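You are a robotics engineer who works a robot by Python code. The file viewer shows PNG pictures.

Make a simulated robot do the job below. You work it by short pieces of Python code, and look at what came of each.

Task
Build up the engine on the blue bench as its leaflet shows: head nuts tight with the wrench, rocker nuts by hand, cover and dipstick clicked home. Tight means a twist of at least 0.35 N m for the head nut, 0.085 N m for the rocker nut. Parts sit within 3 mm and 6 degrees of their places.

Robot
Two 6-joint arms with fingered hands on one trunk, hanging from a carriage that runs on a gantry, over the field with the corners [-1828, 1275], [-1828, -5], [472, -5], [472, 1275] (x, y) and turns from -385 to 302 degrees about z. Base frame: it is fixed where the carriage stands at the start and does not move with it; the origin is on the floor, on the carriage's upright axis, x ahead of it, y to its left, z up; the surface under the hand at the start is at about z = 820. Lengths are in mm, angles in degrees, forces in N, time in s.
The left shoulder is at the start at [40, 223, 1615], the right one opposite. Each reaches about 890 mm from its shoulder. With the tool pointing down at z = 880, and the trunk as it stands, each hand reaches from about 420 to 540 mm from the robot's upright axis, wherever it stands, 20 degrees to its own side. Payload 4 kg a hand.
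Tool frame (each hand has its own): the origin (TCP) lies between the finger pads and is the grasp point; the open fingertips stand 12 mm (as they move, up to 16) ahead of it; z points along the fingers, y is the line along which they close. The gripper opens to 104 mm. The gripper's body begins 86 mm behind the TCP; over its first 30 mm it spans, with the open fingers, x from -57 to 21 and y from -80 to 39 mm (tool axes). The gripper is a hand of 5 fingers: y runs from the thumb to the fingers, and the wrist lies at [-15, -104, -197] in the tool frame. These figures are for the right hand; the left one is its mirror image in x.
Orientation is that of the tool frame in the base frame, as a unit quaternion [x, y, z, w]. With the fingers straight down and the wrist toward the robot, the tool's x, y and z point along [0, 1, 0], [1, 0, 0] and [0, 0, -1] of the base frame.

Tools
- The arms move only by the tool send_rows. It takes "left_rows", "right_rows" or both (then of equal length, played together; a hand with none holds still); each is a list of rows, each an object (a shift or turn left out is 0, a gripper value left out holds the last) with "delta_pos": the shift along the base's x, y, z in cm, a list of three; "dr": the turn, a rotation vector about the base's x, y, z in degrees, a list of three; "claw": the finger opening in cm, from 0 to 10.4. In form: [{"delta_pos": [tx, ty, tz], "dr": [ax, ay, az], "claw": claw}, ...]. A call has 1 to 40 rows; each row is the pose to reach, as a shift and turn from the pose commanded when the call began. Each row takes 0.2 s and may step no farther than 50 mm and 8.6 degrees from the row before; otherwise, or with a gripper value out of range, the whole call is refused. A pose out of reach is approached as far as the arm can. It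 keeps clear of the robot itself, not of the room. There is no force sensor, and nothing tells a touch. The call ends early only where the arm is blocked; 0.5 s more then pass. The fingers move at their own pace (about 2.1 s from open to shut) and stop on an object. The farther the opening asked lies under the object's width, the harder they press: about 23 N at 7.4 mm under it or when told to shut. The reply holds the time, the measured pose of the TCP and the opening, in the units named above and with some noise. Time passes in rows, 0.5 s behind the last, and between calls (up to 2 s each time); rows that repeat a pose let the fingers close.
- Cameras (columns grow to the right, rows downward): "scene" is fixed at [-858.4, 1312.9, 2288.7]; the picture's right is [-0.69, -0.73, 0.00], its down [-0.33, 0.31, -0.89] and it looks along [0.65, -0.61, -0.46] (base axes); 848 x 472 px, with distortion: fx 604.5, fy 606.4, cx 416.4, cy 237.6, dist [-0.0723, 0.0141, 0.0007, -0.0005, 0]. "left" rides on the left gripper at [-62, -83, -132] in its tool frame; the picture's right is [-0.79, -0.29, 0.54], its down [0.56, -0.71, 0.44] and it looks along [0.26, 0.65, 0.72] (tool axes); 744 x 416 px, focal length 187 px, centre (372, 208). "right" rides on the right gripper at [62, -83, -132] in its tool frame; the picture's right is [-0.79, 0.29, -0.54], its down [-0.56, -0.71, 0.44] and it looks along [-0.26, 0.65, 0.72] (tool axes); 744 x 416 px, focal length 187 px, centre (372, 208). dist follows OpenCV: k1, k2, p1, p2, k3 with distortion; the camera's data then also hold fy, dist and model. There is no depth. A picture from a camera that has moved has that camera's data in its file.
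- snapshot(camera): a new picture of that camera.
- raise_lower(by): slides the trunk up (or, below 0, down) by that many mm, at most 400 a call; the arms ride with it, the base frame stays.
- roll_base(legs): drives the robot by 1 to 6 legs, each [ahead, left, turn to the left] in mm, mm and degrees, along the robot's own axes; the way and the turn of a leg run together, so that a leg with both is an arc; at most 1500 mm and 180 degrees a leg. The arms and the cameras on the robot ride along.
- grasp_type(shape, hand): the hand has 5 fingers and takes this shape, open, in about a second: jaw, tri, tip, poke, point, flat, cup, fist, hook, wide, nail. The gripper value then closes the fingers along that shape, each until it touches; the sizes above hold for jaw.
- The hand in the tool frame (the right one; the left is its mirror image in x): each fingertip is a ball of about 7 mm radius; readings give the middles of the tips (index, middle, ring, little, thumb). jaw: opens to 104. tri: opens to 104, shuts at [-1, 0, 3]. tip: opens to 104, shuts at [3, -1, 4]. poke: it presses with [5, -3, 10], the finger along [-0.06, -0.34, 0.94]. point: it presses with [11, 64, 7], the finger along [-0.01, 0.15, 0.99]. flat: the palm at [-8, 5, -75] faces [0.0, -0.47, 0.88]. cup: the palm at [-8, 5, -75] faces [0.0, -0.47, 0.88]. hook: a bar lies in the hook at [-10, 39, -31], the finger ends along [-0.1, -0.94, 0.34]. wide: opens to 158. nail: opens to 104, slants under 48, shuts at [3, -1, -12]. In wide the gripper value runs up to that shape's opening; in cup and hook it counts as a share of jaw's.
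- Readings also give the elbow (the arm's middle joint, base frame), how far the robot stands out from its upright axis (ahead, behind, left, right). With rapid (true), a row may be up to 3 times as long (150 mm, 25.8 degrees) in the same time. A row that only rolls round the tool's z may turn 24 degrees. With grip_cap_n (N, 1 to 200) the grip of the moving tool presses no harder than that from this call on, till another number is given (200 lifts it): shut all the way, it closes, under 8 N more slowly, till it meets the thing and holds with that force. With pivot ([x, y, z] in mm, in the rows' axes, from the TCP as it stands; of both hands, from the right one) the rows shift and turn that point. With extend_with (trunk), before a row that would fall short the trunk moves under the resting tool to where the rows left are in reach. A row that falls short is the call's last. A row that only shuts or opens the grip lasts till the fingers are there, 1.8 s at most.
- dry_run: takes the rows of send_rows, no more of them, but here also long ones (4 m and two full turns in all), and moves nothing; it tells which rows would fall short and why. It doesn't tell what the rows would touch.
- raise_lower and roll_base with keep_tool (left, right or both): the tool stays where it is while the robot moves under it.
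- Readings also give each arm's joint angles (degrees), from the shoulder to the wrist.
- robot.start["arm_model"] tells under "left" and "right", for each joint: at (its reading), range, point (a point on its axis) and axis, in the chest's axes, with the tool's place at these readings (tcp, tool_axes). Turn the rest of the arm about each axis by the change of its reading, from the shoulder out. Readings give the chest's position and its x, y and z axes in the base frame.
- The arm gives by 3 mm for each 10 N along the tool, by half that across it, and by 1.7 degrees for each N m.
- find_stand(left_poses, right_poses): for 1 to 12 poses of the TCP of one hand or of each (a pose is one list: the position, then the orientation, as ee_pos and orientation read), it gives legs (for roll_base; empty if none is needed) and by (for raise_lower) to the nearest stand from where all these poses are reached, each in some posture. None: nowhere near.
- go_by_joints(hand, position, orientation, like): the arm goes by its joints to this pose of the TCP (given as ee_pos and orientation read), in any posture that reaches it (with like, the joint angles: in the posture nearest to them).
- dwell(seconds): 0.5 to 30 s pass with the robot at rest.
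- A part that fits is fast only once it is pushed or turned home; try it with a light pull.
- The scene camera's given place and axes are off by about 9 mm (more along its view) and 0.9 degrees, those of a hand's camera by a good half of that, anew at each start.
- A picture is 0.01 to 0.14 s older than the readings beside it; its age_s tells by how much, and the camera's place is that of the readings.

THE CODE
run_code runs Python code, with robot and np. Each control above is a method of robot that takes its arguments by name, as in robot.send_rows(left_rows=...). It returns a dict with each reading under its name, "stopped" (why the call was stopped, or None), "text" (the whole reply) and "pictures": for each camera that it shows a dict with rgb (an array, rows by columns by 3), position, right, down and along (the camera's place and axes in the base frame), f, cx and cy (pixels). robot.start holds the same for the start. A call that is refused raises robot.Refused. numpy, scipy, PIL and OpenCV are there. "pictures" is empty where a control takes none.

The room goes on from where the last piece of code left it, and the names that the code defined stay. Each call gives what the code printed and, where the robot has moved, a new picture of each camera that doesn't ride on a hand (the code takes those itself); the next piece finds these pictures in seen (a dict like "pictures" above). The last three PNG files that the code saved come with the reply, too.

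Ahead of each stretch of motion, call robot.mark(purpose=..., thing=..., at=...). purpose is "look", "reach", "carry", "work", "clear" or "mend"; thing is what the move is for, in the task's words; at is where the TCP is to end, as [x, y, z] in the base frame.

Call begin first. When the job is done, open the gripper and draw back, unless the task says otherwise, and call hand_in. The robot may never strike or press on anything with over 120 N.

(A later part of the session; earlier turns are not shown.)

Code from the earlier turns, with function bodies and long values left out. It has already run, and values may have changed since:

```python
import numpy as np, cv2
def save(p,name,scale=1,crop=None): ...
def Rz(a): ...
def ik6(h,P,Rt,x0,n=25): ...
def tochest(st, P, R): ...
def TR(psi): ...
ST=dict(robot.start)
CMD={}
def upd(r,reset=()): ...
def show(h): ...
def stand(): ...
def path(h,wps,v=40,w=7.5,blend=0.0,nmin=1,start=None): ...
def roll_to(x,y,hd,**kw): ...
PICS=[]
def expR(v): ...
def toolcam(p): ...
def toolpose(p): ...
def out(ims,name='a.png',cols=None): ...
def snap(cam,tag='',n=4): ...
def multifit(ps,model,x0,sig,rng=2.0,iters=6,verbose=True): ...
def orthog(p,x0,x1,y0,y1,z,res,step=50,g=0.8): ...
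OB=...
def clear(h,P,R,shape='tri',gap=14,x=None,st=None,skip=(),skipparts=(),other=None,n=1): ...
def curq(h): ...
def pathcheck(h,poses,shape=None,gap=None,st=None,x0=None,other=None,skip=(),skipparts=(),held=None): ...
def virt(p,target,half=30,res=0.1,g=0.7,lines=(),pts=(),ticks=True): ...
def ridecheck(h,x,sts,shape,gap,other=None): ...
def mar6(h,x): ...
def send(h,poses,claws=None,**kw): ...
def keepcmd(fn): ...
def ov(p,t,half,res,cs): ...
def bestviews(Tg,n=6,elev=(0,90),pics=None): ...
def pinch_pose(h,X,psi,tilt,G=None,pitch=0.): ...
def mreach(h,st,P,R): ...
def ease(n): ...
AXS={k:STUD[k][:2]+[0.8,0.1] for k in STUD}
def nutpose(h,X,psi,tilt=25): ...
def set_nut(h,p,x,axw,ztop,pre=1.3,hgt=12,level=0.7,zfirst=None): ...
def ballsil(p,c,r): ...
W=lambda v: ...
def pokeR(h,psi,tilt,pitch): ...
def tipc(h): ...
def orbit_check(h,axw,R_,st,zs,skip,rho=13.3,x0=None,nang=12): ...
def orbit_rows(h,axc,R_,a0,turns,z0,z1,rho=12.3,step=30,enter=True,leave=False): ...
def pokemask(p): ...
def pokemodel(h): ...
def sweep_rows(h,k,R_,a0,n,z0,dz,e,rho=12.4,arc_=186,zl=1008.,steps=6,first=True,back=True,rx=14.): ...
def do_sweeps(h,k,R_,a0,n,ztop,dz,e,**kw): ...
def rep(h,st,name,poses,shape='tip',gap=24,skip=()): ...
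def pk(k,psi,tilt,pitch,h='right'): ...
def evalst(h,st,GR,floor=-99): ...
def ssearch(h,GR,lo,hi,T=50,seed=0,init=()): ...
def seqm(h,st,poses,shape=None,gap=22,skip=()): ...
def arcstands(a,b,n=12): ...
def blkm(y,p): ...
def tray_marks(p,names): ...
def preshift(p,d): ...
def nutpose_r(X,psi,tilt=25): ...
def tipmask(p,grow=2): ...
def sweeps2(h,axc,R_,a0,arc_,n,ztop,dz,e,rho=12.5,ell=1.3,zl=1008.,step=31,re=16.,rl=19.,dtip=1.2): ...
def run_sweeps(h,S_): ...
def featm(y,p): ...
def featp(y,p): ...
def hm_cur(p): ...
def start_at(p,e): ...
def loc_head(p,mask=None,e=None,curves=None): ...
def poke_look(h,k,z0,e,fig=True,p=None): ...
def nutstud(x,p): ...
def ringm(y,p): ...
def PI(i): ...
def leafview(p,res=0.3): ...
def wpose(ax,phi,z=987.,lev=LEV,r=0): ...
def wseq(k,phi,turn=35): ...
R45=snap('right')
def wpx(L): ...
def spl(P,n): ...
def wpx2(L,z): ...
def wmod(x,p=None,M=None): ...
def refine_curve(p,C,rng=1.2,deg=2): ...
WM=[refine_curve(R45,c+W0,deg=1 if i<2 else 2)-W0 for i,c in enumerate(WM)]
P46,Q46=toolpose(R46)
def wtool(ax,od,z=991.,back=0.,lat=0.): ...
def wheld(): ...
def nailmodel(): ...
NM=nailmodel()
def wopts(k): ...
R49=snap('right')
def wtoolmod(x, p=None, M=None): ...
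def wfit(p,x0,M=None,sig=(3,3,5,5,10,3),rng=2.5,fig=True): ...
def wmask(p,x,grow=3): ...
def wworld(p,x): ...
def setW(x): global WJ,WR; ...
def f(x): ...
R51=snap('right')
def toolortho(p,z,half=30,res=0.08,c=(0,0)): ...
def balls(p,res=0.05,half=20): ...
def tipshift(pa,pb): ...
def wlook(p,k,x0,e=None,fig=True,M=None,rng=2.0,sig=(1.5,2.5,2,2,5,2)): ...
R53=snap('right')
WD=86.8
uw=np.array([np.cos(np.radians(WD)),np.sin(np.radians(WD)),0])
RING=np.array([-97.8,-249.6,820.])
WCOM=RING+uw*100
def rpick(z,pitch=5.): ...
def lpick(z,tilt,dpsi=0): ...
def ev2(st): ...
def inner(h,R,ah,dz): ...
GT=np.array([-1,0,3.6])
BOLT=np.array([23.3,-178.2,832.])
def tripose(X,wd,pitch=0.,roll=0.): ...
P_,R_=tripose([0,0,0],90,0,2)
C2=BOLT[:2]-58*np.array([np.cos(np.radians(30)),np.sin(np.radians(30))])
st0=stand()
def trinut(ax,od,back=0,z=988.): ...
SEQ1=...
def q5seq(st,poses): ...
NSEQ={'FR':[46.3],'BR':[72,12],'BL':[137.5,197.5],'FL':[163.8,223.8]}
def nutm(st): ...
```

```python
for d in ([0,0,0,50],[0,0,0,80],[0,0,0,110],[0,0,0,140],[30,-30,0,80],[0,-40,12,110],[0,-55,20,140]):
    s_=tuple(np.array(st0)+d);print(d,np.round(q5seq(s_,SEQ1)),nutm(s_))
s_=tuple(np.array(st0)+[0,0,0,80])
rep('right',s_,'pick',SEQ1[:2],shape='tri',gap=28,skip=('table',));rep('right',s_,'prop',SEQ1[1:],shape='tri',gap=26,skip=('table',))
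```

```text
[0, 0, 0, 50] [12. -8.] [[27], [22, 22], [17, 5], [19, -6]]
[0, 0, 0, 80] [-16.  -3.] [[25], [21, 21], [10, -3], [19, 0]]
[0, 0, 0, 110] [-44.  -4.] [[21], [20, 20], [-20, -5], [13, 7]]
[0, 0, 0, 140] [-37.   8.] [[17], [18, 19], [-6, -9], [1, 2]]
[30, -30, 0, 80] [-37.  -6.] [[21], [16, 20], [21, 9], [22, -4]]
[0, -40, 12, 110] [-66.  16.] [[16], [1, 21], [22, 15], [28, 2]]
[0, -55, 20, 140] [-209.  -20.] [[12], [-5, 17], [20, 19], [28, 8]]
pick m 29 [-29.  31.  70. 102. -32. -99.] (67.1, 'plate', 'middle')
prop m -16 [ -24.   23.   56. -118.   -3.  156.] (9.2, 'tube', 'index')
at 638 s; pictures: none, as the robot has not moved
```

```python
res=[]
for dx in (-120,-60,0,60):
  for dy in (60,110,160,200):
    for dh in (-25,-12,0):
        s_=tuple(np.array(st0)+[dx,dy,dh,0]);m,q5=q5seq(s_,SEQ1)
        if m>10: res.append((q5,m,dx,dy,dh))
res.sort()
for r in res[:8]:
    s_=tuple(np.array(st0)+[r[2],r[3],r[4],0]);print(np.round(r),nutm(s_))
```

```text
[-34.  16.   0.  60. -25.] [[8], [21, 3], [-14, -19], [-9, -20]]
[-33.  19.   0. 110. -25.] [[12], [15, 7], [-20, -25], [-16, -20]]
[-33.  25.  60. 110. -25.] [[22], [17, 14], [-16, -20], [-11, -16]]
[-33.  24.  60.  60. -25.] [[18], [27, 10], [-11, -13], [-3, -18]]
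[-32.  13. -60. 110. -25.] [[4], [11, 1], [-26, -31], [-21, -25]]
[-32.  20.  60. 160. -25.] [[24], [-20, 17], [-24, -26], [-18, -17]]
[ -32.   13. -120.   60.  -12.] [[5], [21, 3], [-16, -23], [-12, -13]]
[-31.  21.   0. 160. -25.] [[15], [-4, 10], [-26, -31], [-22, -22]]
at 638 s; pictures: none, as the robot has not moved
```

```python
S_W2=(90.,350.,-55.,st0[3]);print(q5seq(S_W2,SEQ1),nutm(S_W2))
sts=arcstands(stand(),S_W2);print(ridecheck('right',curq('right'),sts,'tri',104),ridecheck('left',curq('left'),sts,'tip',20))
robot.mark(purpose='mend',thing='fallen wrench',at=[-92,-150,870])
upd(robot.grasp_type(shape='tri',hand='right'))
keepcmd(lambda:roll_to(*S_W2[:3]))
g=tripose(np.r_[WCOM[:2],862],WD,0,2);g=(g[0]-[0,2,0],g[1])
ps=path('right',[g],v=30,w=7);print(pathcheck('right',ps,'tri',60))
send('right',ps,[28]*len(ps));show('right');print(ST['right_fingertips'])
R54=snap('right');save(R54,'a.png',2)
```

```text
(np.float64(29.37214501177533), np.float64(-28.765992409277345)) [[29], [27, 20], [-9, -12], [-11, -2]]
(36.4, 'head', 'indextip') (398.2, 'table', 'indextip')
stand [  90.7  350.7  -55.  1493.5]
{'margin': 22.6, 'clear': (32.3, 'table', 'thumbtip', 13), 'jump': 17, 'n': 14, 'x': array([-16.9,  40.4,  83.3,  83.5, -52.3, -78.1])}
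right t 645.0 P [ -94.5 -148.6  865.6] err [-2.2  2.2  0. ] rerr [-0.  -0.3  0.3] psi -2.9 tilt 2.4 gap 29.2 q [-17.   40.6  83.1  84.5 -52.2 -79.1]
[[7.6, 20.7, 4.2], [-10.6, 21.2, 4.7], [-26.0, -7.7, -54.2], [-42.0, -10.2, -61.6], [0.5, -22.7, 2.8]]
at 645 s; pictures: scene, a.png
```

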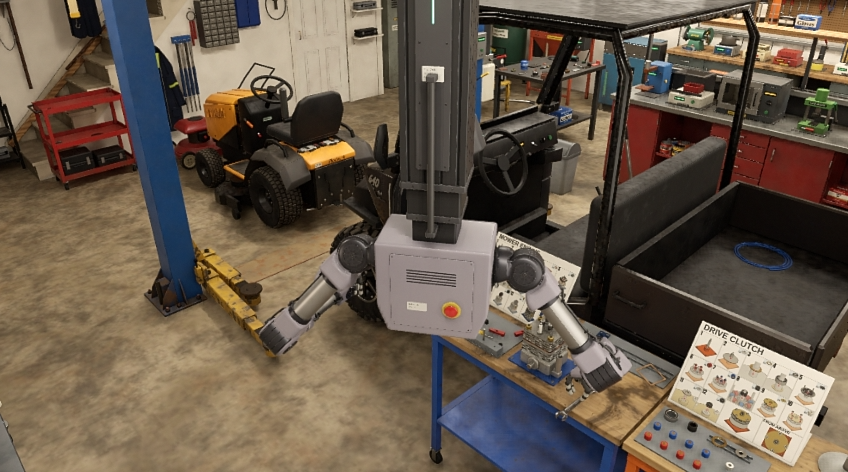

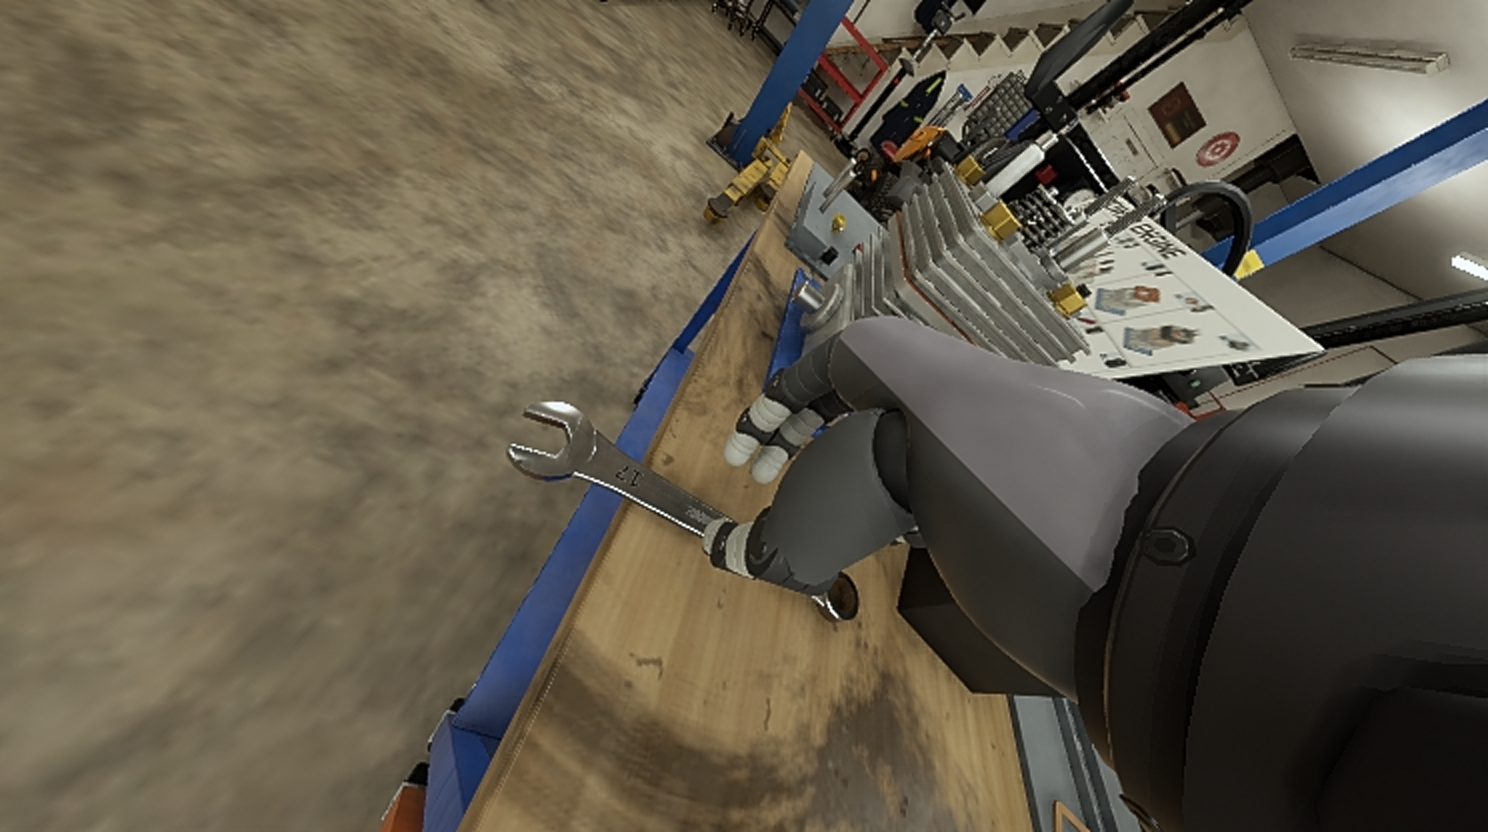

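```python
R54['mask']=None;Pt,Rt=toolpose(R54);print(Pt,Pt-CMD['right'][0])
x0=np.r_[(RING+uw*185.5)[:2]+[-3.5,0],826.5,0,0,WD+90]
out([orthog(R54,-130,-55,-280,-40,826.5,0.24,step=10)],'b.png')
x=multifit([R54],lambda x,p:wmod(x,M=WM[:6]),x0,[4,4,0.3,0.3,0.3,4],rng=4,verbose=True)
x=multifit([R54],lambda x,p:wmod(x,M=WM[:6]),x,[4,4,2,0.3,0.3,4],rng=1.5,verbose=True)
out([ov(R54,x[:3]+[0,-35,0],65,0.13,wmod(x))],'a.png')
```

```text
[ -90.4 -151.1  863.9] [ 1.9 -0.4 -1.7]
fit [-93.21 -66.39 826.4    0.03   0.09 179.12] sd [0.18 0.11 0.29 0.29 0.28 0.25] med [0.4]
fit [-91.96 -66.25 824.49   0.07   0.2  179.03] sd [0.31 0.11 0.61 0.29 0.29 0.23] med [0.19]
at 645 s; pictures: b.png, a.png
```

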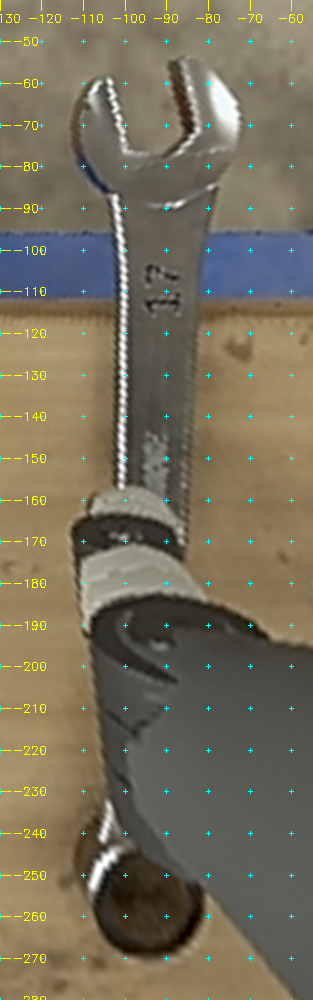

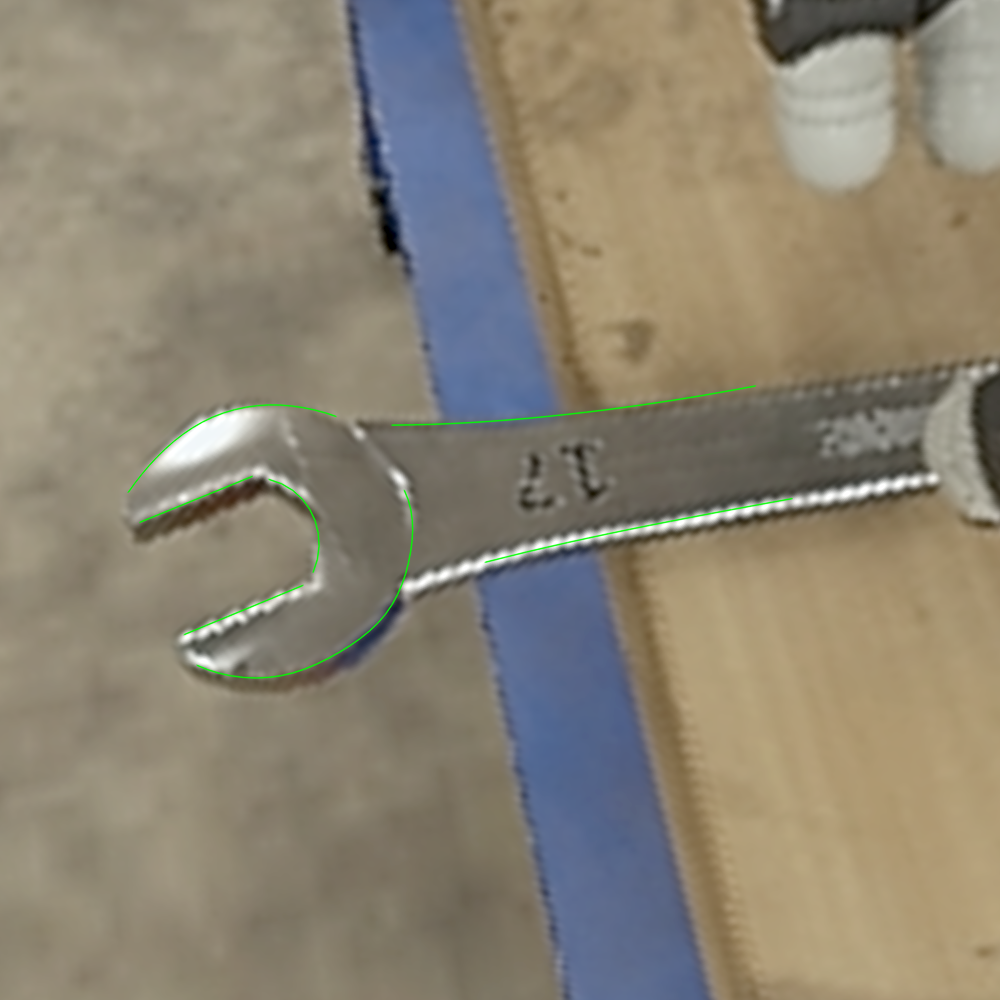

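```python
P0,R0=CMD['right'];R1=Rz(1.3)@R0;Pd=P0+[0.7,1.0,-35.0]
ps=path('right',[(Pd,R1)],v=11,nmin=5)
send('right',ps+[ps[-1]],[28]*len(ps)+[0],grip_cap_n=6);show('right');print(ST['right_fingertips'])
R55=snap('right')
WR0=np.array([[0,-1,0],[-1,0,0],[0,0,-1.]]);print(Q46.T.round(2))
Pt,Rt=toolpose(R55);xw=wfit(R55,[84,-3.5,4.5,0,-2,0],M=WM[:6],rng=3.5)
out([virt(toolcam(R55),np.array([0,0,3.]),half=28,res=0.08,pts=list(R55['tips'][[0,1,4]]))],'b.png')
```

```text
right t 648.1 P [ -94.8 -150.2  832.5] err [-3.2 -0.4  1.9] rerr [-0.1  0.4  0.4] psi -1.5 tilt 1.6 gap 8.4 q [-12.   36.2  74.3  82.7 -54.7 -86.1]
[[6.4, 7.7, 2.6], [-9.9, 9.3, 2.7], [-25.7, -7.0, -60.0], [-42.0, -9.7, -65.7], [0.3, -15.3, 2.5]]
[[-0.2 -1.  -0. ]
 [-1.   0.2  0. ]
 [-0.   0.  -1. ]]
fit [84.31 -7.02  7.45  0.25 -3.44  0.42] sd [0.1  0.53 0.98 0.74 0.81 0.5 ] med [0.16]
at 648 s; pictures: scene, a.png, b.png
```

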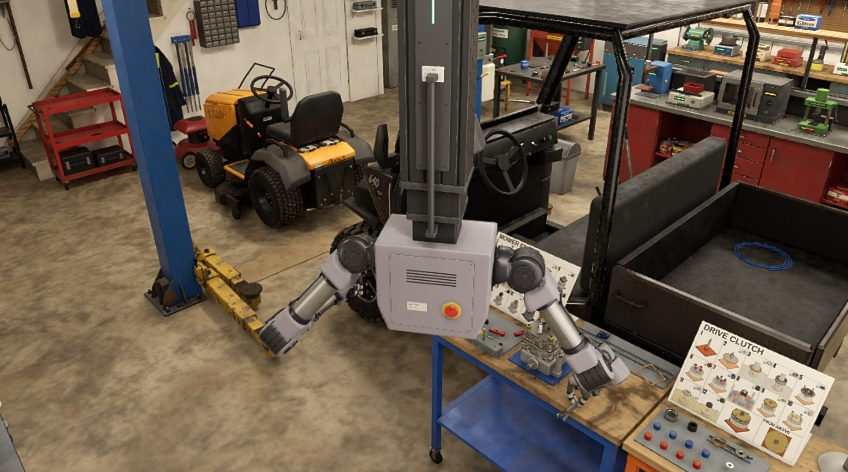

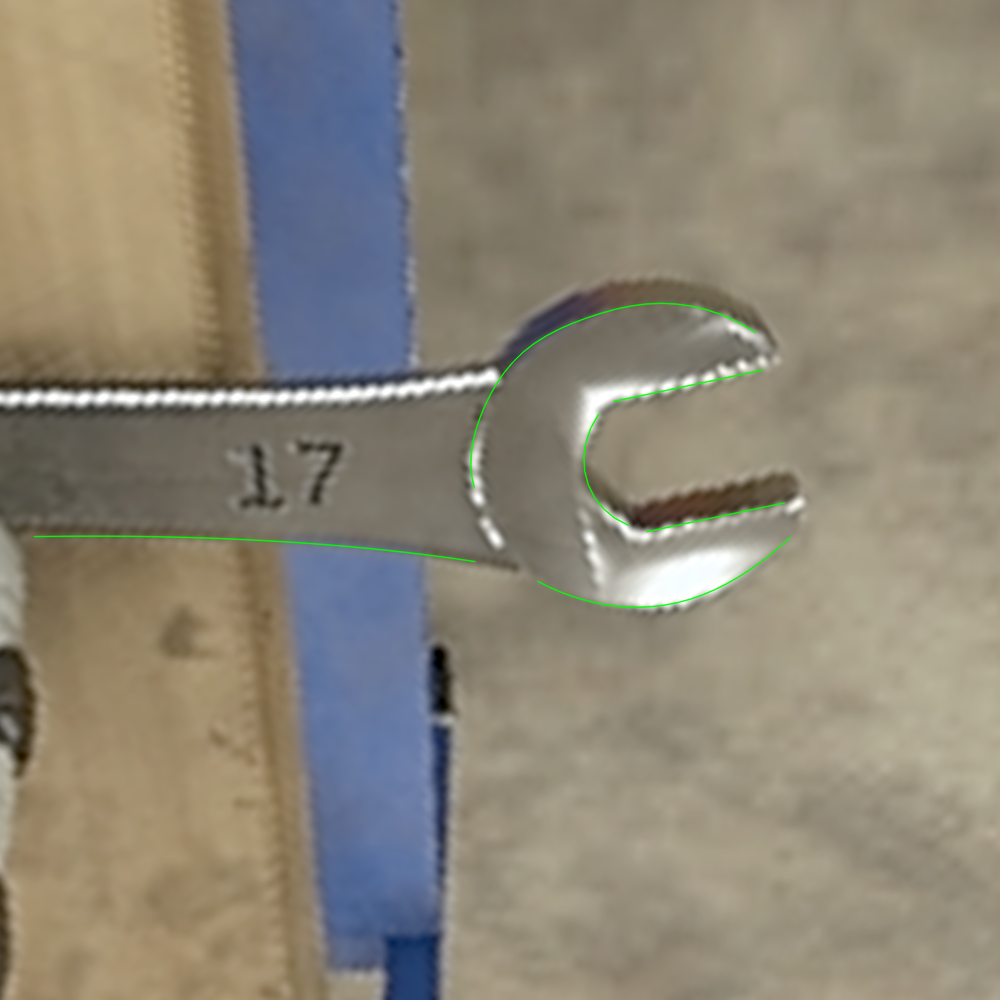

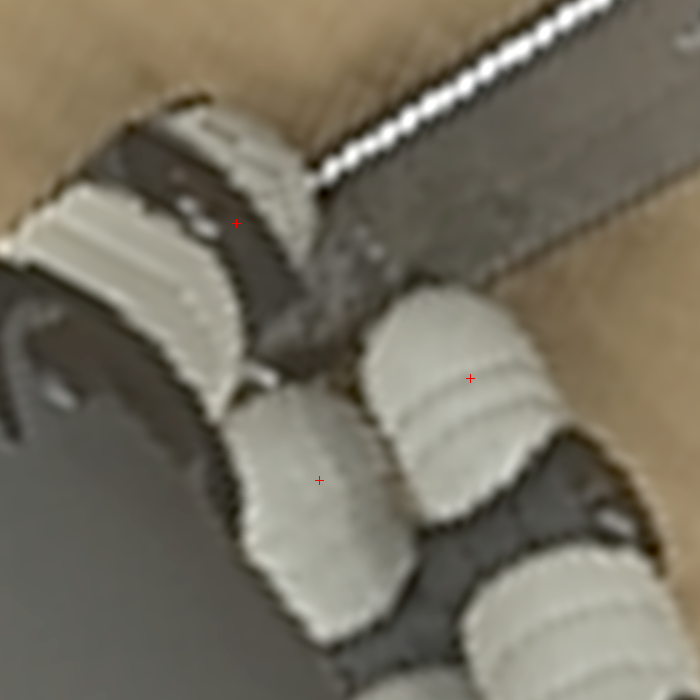

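```python
P0,R0=CMD['right'];Pd=P0+[-1.0,0,-2.8]
send('right',[(P0,R0),(P0+[-0.5,0,-1.4],R0),(Pd,R0),(Pd,R0),(Pd,R0)],[19,19,19,19,0],grip_cap_n=9);show('right');print(ST['right_fingertips'])
R56=snap('right');xw=wfit(R56,[84.3,-6,5,0,-3,0],M=WM[:6],rng=2.5)
out([virt(toolcam(p),np.array([0,0,3.]),half=28,res=0.08,pts=list(p['tips'][[0,1,4]])) for p in (R55,R56)],'b.png')
```

```text
right t 650.8 P [ -94.8 -151.6  831.5] err [-2.2 -1.8  3.7] rerr [-0.   0.5  0.1] psi -1.8 tilt 1.5 gap 14.0 q [-11.7  36.   73.8  82.4 -54.9 -86.1]
[[6.4, 11.2, 4.4], [-9.6, 11.3, 3.5], [-25.8, -7.0, -58.7], [-42.0, -9.7, -65.7], [1.1, -15.5, 1.8]]
fit [86.03 -5.01  9.91 -0.26  1.01  0.97] sd [0.12 0.53 0.99 0.73 0.9  0.49] med [0.11]
at 651 s; pictures: scene, a.png, b.png
```

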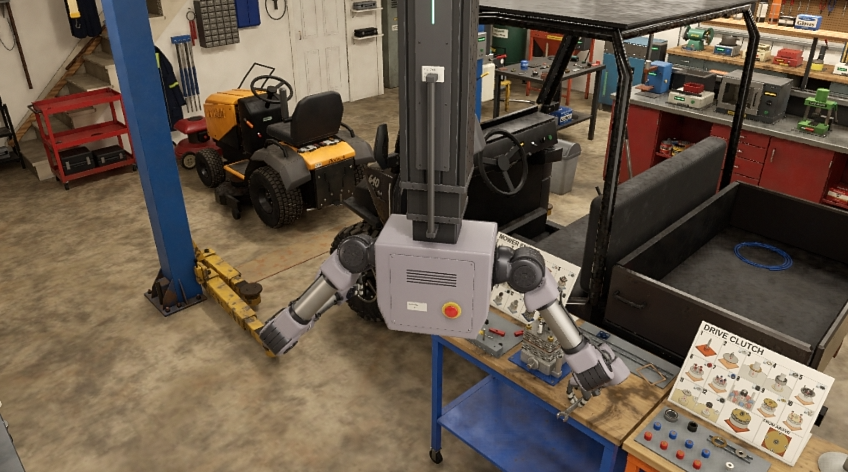

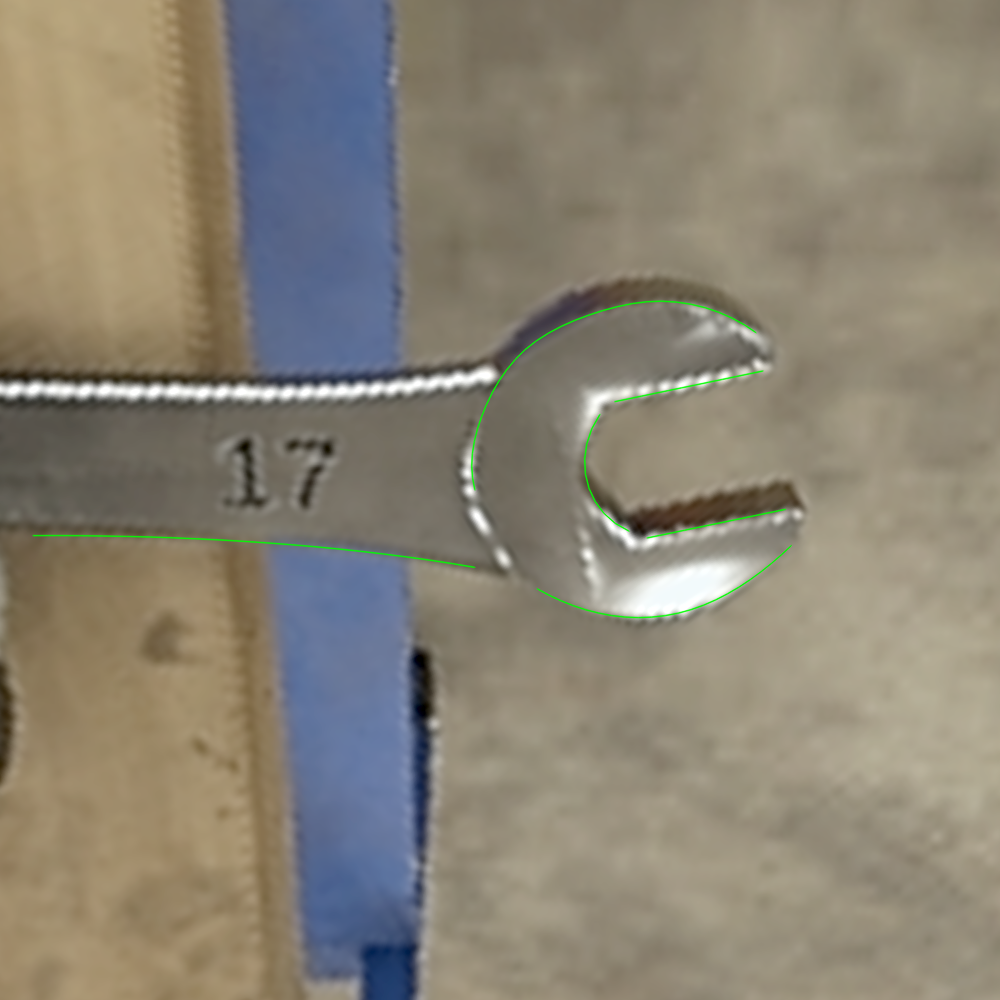

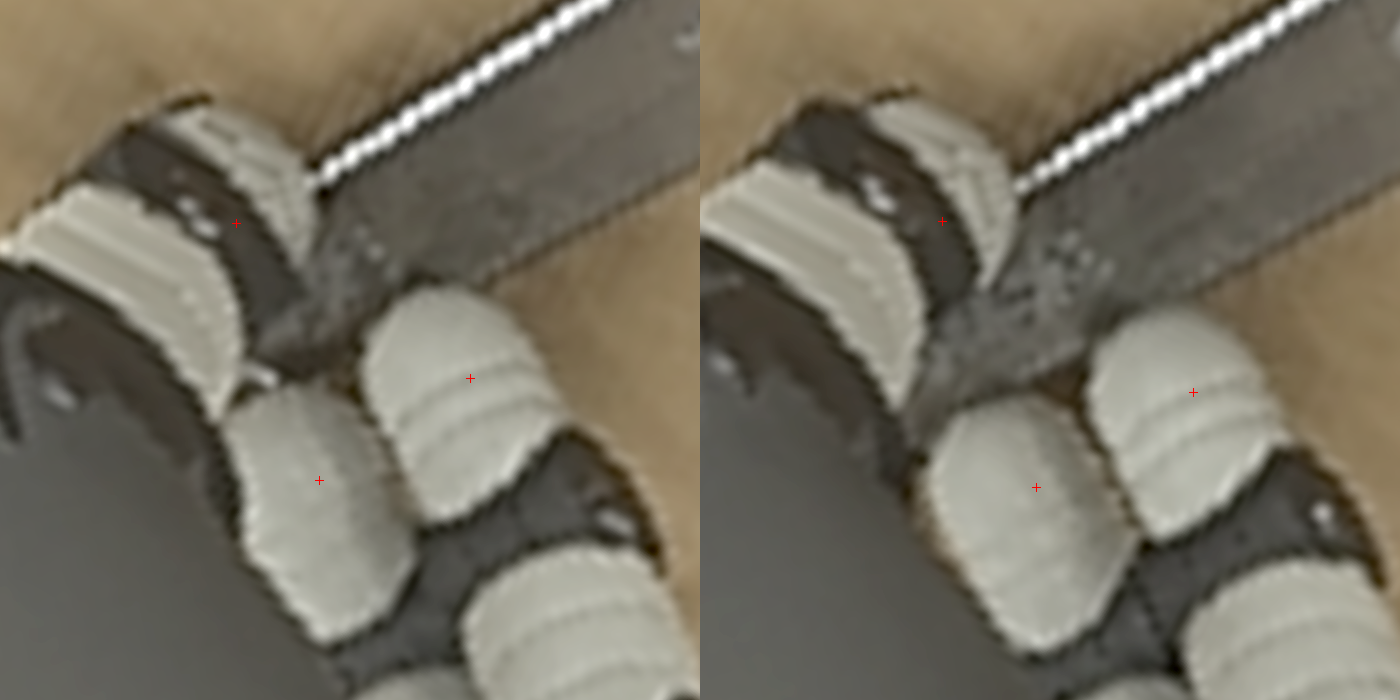

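```python
P0,R0=CMD['right']
send('right',[(P0+d,R0) for d in ([0,0,2.5],[0,0,5.5],[0.5,-1.5,8],[1,-3,9])],[0]*4,grip_cap_n=7);show('right');print(ST['right_fingertips'])
R57=snap('right');xw=wfit(R57,[85,-6,7,0,-1,0.5],M=WM[:6],rng=2.5)
out([virt(toolcam(p),np.array([0,0,3.]),half=28,res=0.08,pts=list(p['tips'][[0,1,4]])) for p in (R56,R57)],'b.png')
```

```text
right t 652.1 P [ -92.2 -152.3  837. ] err [-0.6  0.5  0.2] rerr [-0.1  0.1  0.1] psi -1.8 tilt 2.0 gap 7.6 q [-12.1  36.6  74.8  83.  -54.8 -85.5]
[[6.6, 6.1, 2.3], [-9.7, 4.7, 1.4], [-27.1, -4.7, -63.3], [-42.8, -8.2, -67.7], [1.9, -8.1, 0.8]]
fit [84.96 -9.07  3.98 -7.66 28.11  0.66] sd [0.16 0.39 0.64 2.69 4.71 1.67] med [0.17]
at 652 s; pictures: scene, a.png, b.png
```

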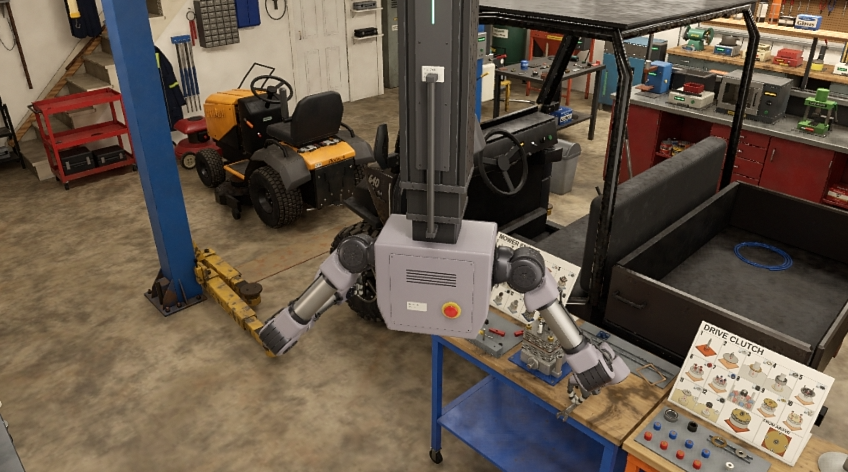

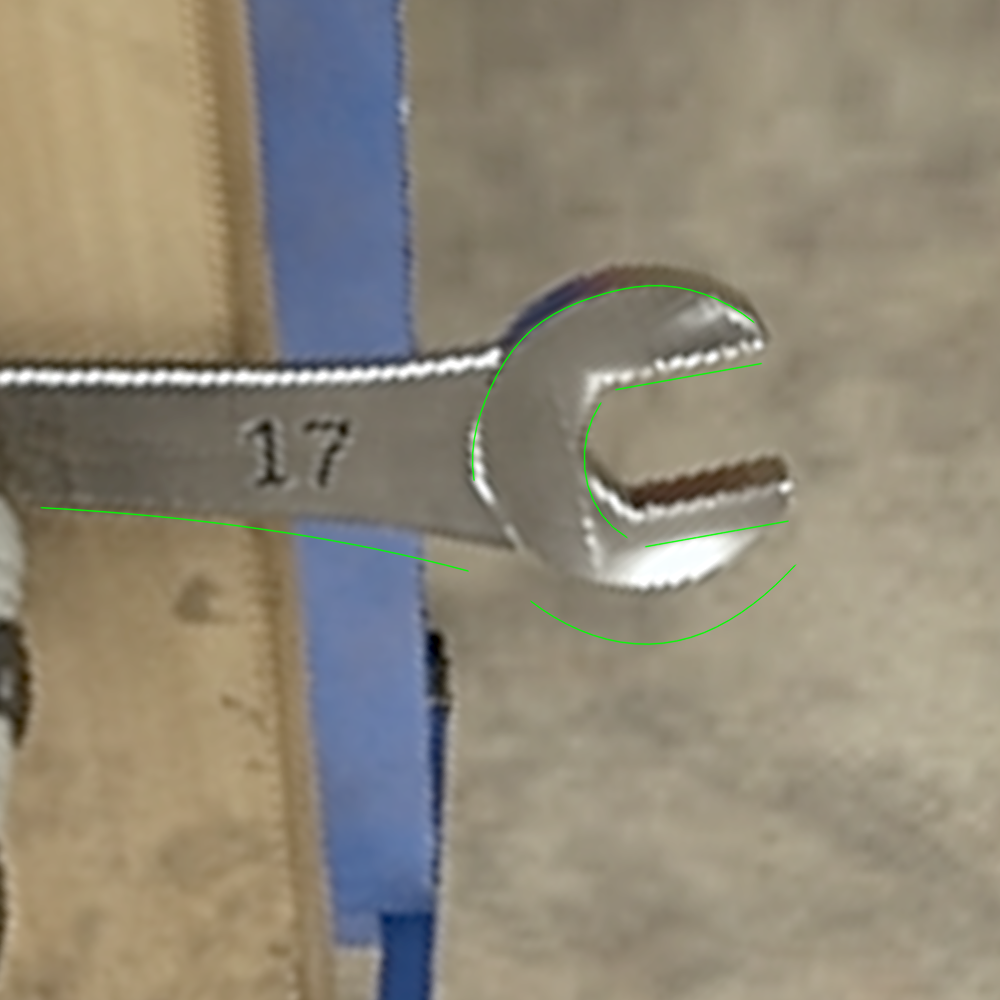

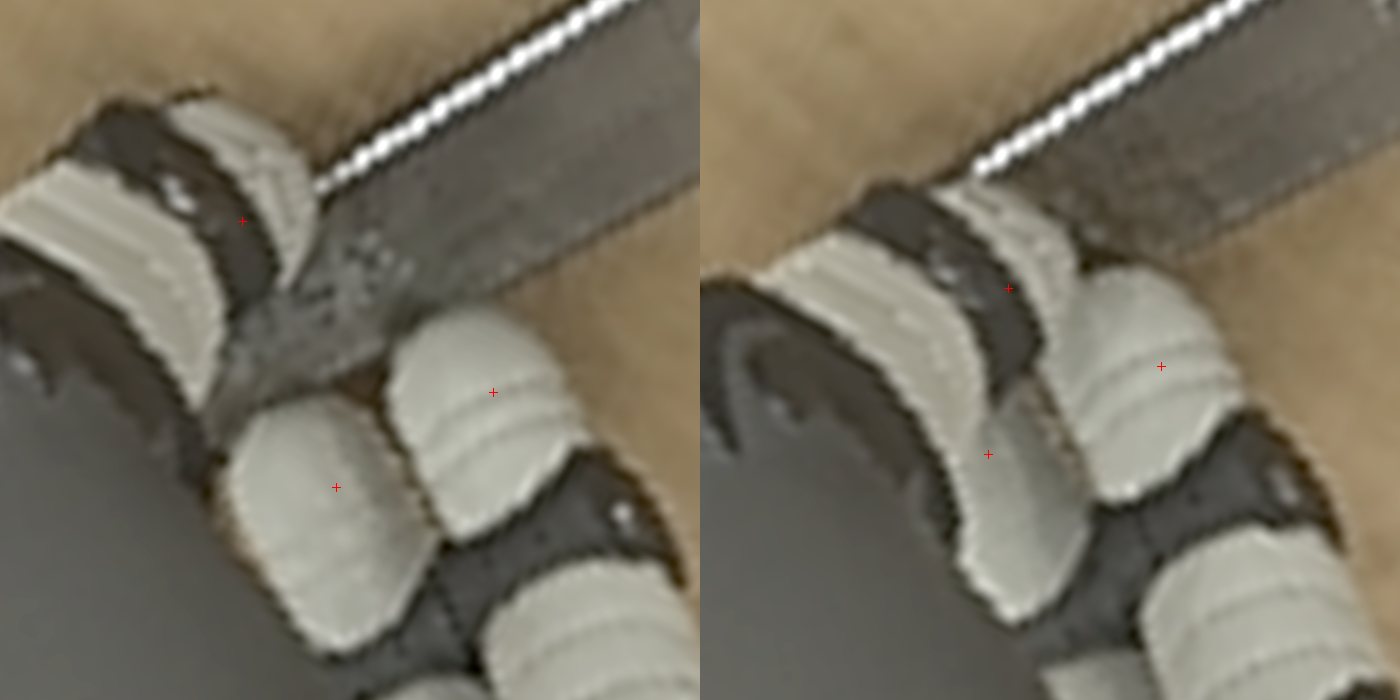

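```python
start_at(R57,np.array([-1.0,0.5,0.3]));R57['mask']=None
x=multifit([R57],lambda x,p:wmod(x,M=WM[:6]),[-94,-66,826.3,0,0,179],[4,4,0.2,0.2,0.2,3],rng=4)
x=multifit([R57],lambda x,p:wmod(x,M=WM[:6]),x,[4,4,0.2,0.2,0.2,3],rng=1.5)
out([ov(R57,x[:3]+[0,-35,0],65,0.13,wmod(x))],'a.png')
WC=x[:3]+Rz(x[5])@[-2.8,84.8,0];WD=x[5]-90;print(WC,WD)
ER=np.array([-1.0,0.5,0.3]);GW=np.array([3.8,-2.2,-8.])
g=pinch_pose('right',np.r_[WC[:2],822.6],WD-90,0,G=GW);print(g[0],CMD['right'][0])
C2=BOLT[:2]-58*np.array([np.cos(np.radians(30)),np.sin(np.radians(30))])
print(q5seq(stand(),[g,pinch_pose('right',np.r_[C2,835],-60,0,G=GW)]),clear('right',*pinch_pose('right',np.r_[C2,831],-60,0,G=GW),NM,n=4))
```

```text
fit [-97.73 -67.1  826.29   0.05  -0.   179.16] sd [0.13 0.1  0.19 0.19 0.18 0.21] med [0.21]
fit [-97.65 -67.1  826.26   0.06   0.05 179.11] sd [0.12 0.09 0.18 0.19 0.18 0.2 ] med [0.19]
[ -96.2 -151.9  826.3] 89.10583845137339
[ -94.9 -156.1  814.6] [ -91.6 -152.8  836.8]
(np.float64(26.45025995503312), np.float64(-30.69847258490145)) [(6.1, 'table', 'thumbtip'), (19.6, 'tube', 'palm'), (22.4, 'plate', 'index'), (23.5, 'foot', 'index')]
at 652 s; pictures: a.png
```

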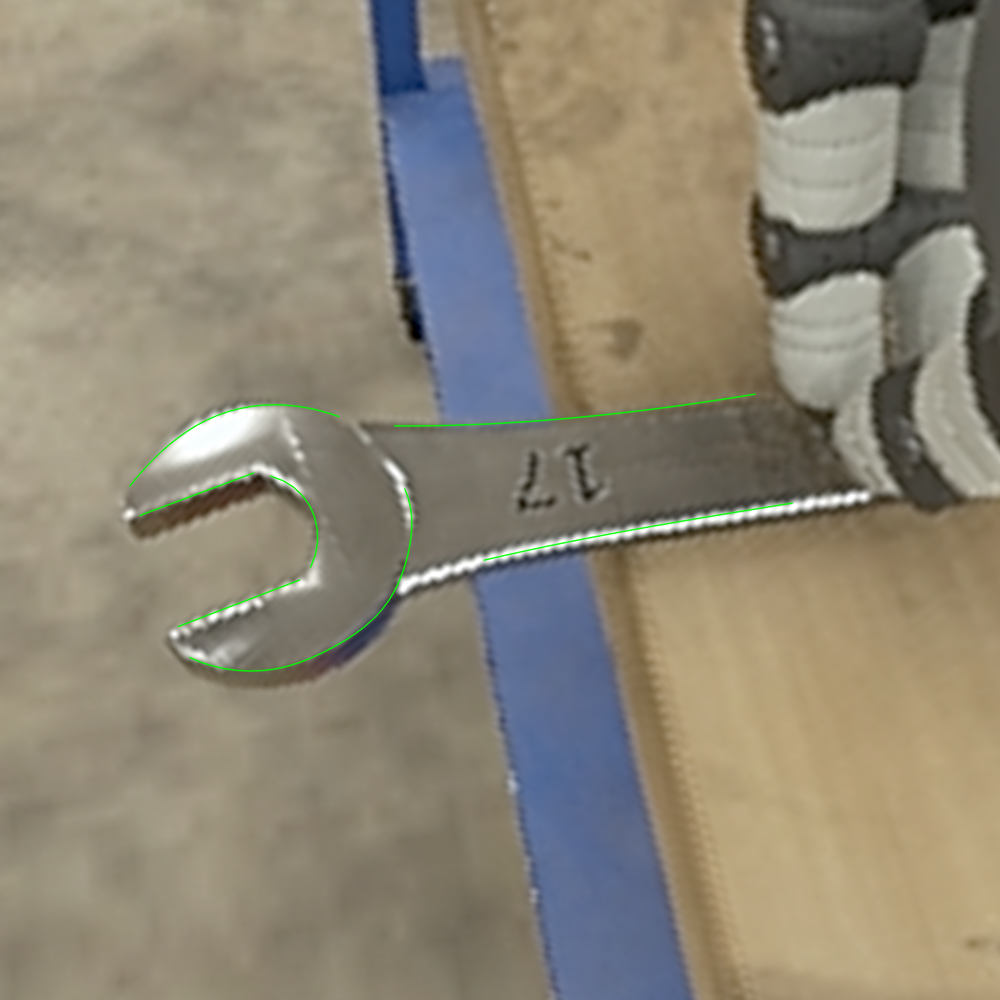

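```python
P0,R0=CMD['right']
g=pinch_pose('right',np.r_[WC[:2],821.6],WD-90,0,G=GW,pitch=-4);g=(g[0]-ER,g[1])
print((g[0]+ER+g[1]@[6.5,11,-11.9])[2],(g[0]+ER+g[1]@[0.4,-16.6,-14.2])[2])
send('right',[(P0+[0,0,4],R0),(P0+[0,0,7],R0)],[14,14])
upd(robot.grasp_type(shape='nail',hand='right'))
ps=path('right',[(g[0]+[0,0,12],g[1])],v=5,w=2.2,nmin=8)
send('right',ps,[28]*len(ps));show('right');print(ST['right_fingertips'])
R58=snap('right');WR0=Q46.T.copy();xw=wfit(R58,[85.5,-24,1.5,0,-4,0],M=WM[:6],rng=3.5,sig=(3,3,1,0.5,1,3))
out([virt(toolcam(p),np.array([4,-3,-10.]),half=28,res=0.08,pts=list(p['tips'][[0,4]])) for p in (R45,R58)],'b.png')
```

```text
826.4300534171712 826.7527968920223
right t 656.1 P [ -93.8 -155.7  825.4] err [-0.4  1.  -0. ] rerr [-0.3 -0.   0.5] psi -13.4 tilt 4.1 gap 28.5 q [-13.7  36.   73.4  86.3 -46.2 -80.5]
[[7.2, 20.0, -11.4], [-10.2, -4.0, -48.1], [-26.3, -7.1, -55.5], [-42.4, -9.0, -61.8], [0.4, -22.4, -12.9]]
fit [ 86.78 -23.79  -0.33  -0.13  -3.43  -0.41] sd [0.09 0.29 0.62 0.42 0.58 0.28] med [0.2]
at 656 s; pictures: scene, a.png, b.png
```

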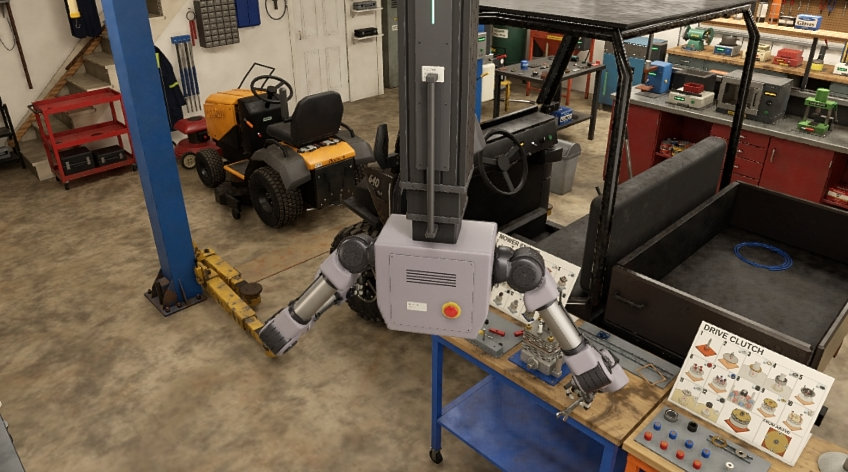

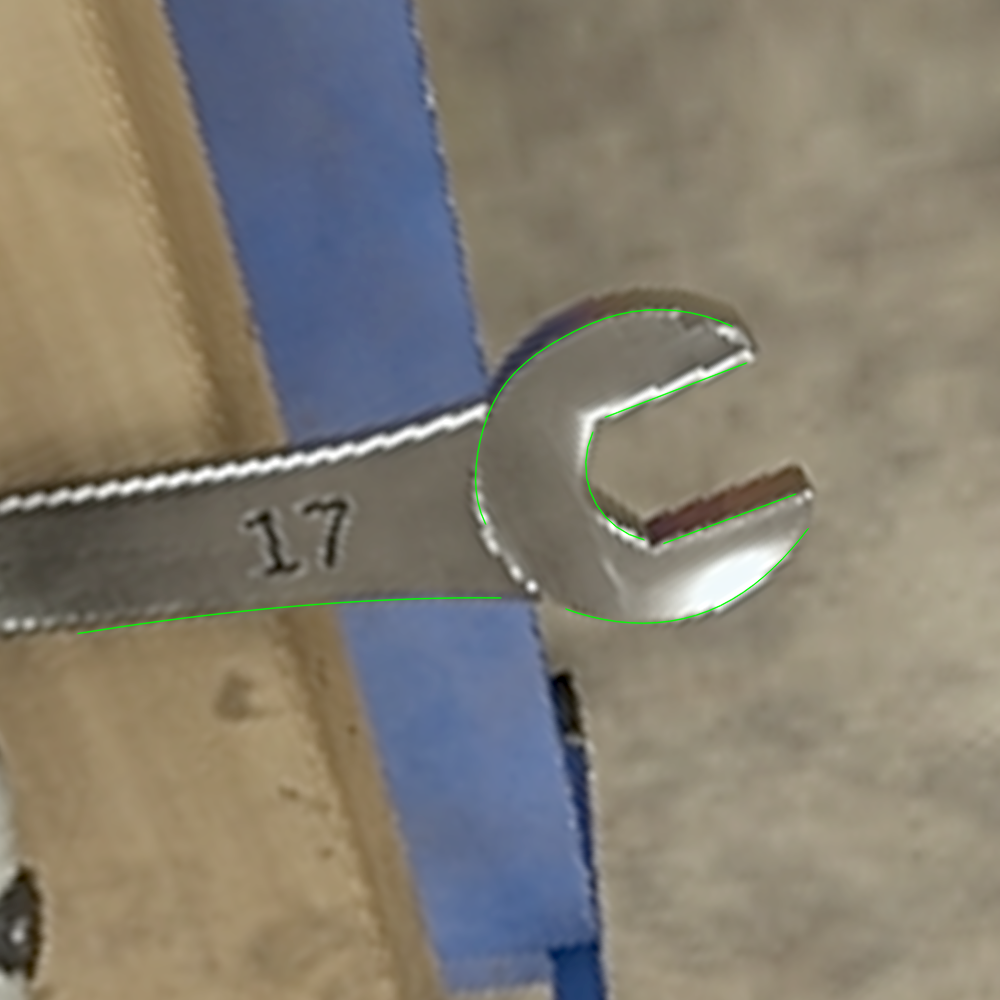

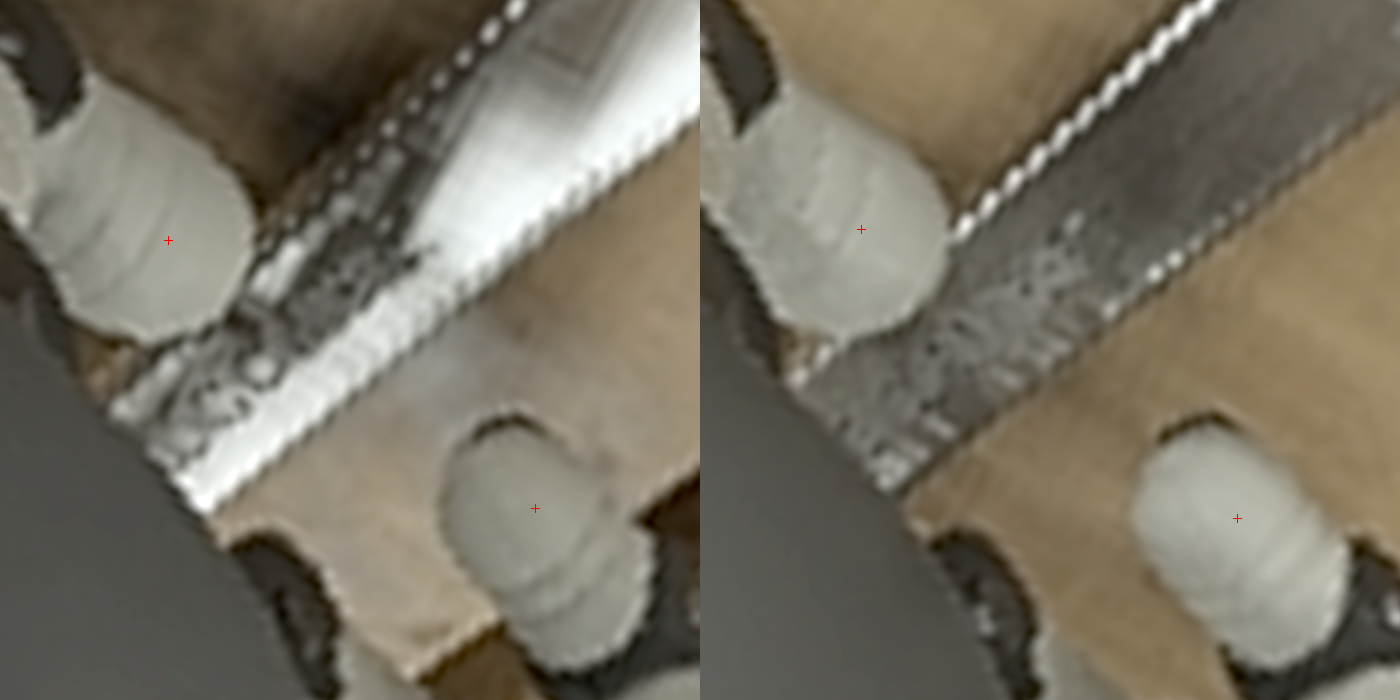

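```python
ps=path('right',[(g[0]+[0,0.7,0],g[1])],v=5,nmin=4)
send('right',ps+[ps[-1]],[28]*len(ps)+[0],grip_cap_n=5);show('right');print(ST['right_fingertips'])
R59=snap('right');xw=wfit(R59,[85.8,-23.8,-12.3,0,-3.5,0],M=WM[:6],rng=3,sig=(3,3,1,0.5,1,3),fig=False)
P0,R0=CMD['right']
send('right',[(P0+d,R0) for d in ([0,0,2.5],[0,0,7],[0.5,-1.5,11],[1,-3,12])],[0]*4,grip_cap_n=7);show('right');print(ST['right_fingertips'])
R60=snap('right');xw=wfit(R60,[85.5,-24,-7,1,-2,0],M=WM[:6],rng=3)
out([virt(toolcam(p),np.array([4,-3,-10.]),half=28,res=0.08,pts=list(p['tips'][[0,4]])) for p in (R59,R60)],'b.png')
```

```text
right t 658.2 P [ -95.7 -155.8  815.4] err [-2.3  0.2  2. ] rerr [-0.3  0.1  0.4] psi -13.5 tilt 3.9 gap 14.2 q [-12.   34.8  70.2  86.5 -46.8 -83. ]
[[6.5, 11.6, -12.1], [-9.9, -3.9, -49.8], [-25.4, -7.0, -57.5], [-41.9, -10.5, -64.0], [0.9, -17.1, -14.0]]
fit [ 86.67 -25.2  -11.8   -0.12  -4.54  -0.21] sd [0.08 0.27 0.54 0.39 0.52 0.27] med [0.18]
right t 659.3 P [ -93.  -158.   824.2] err [-0.6  1.  -1.2] rerr [-0.3 -0.   0.5] psi -13.4 tilt 4.1 gap 9.4 q [-13.2  35.8  73.   86.1 -46.5 -80.5]
[[6.6, 10.1, -12.0], [-10.5, -3.1, -56.1], [-27.7, -4.9, -63.6], [-43.6, -8.1, -69.0], [0.2, -17.0, -12.6]]
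fit [ 85.21 -26.44  -2.97  -2.51   8.34   3.07] sd [0.13 0.31 0.74 1.06 1.24 0.61] med [0.16]
at 659 s; pictures: scene, a.png, b.png
```

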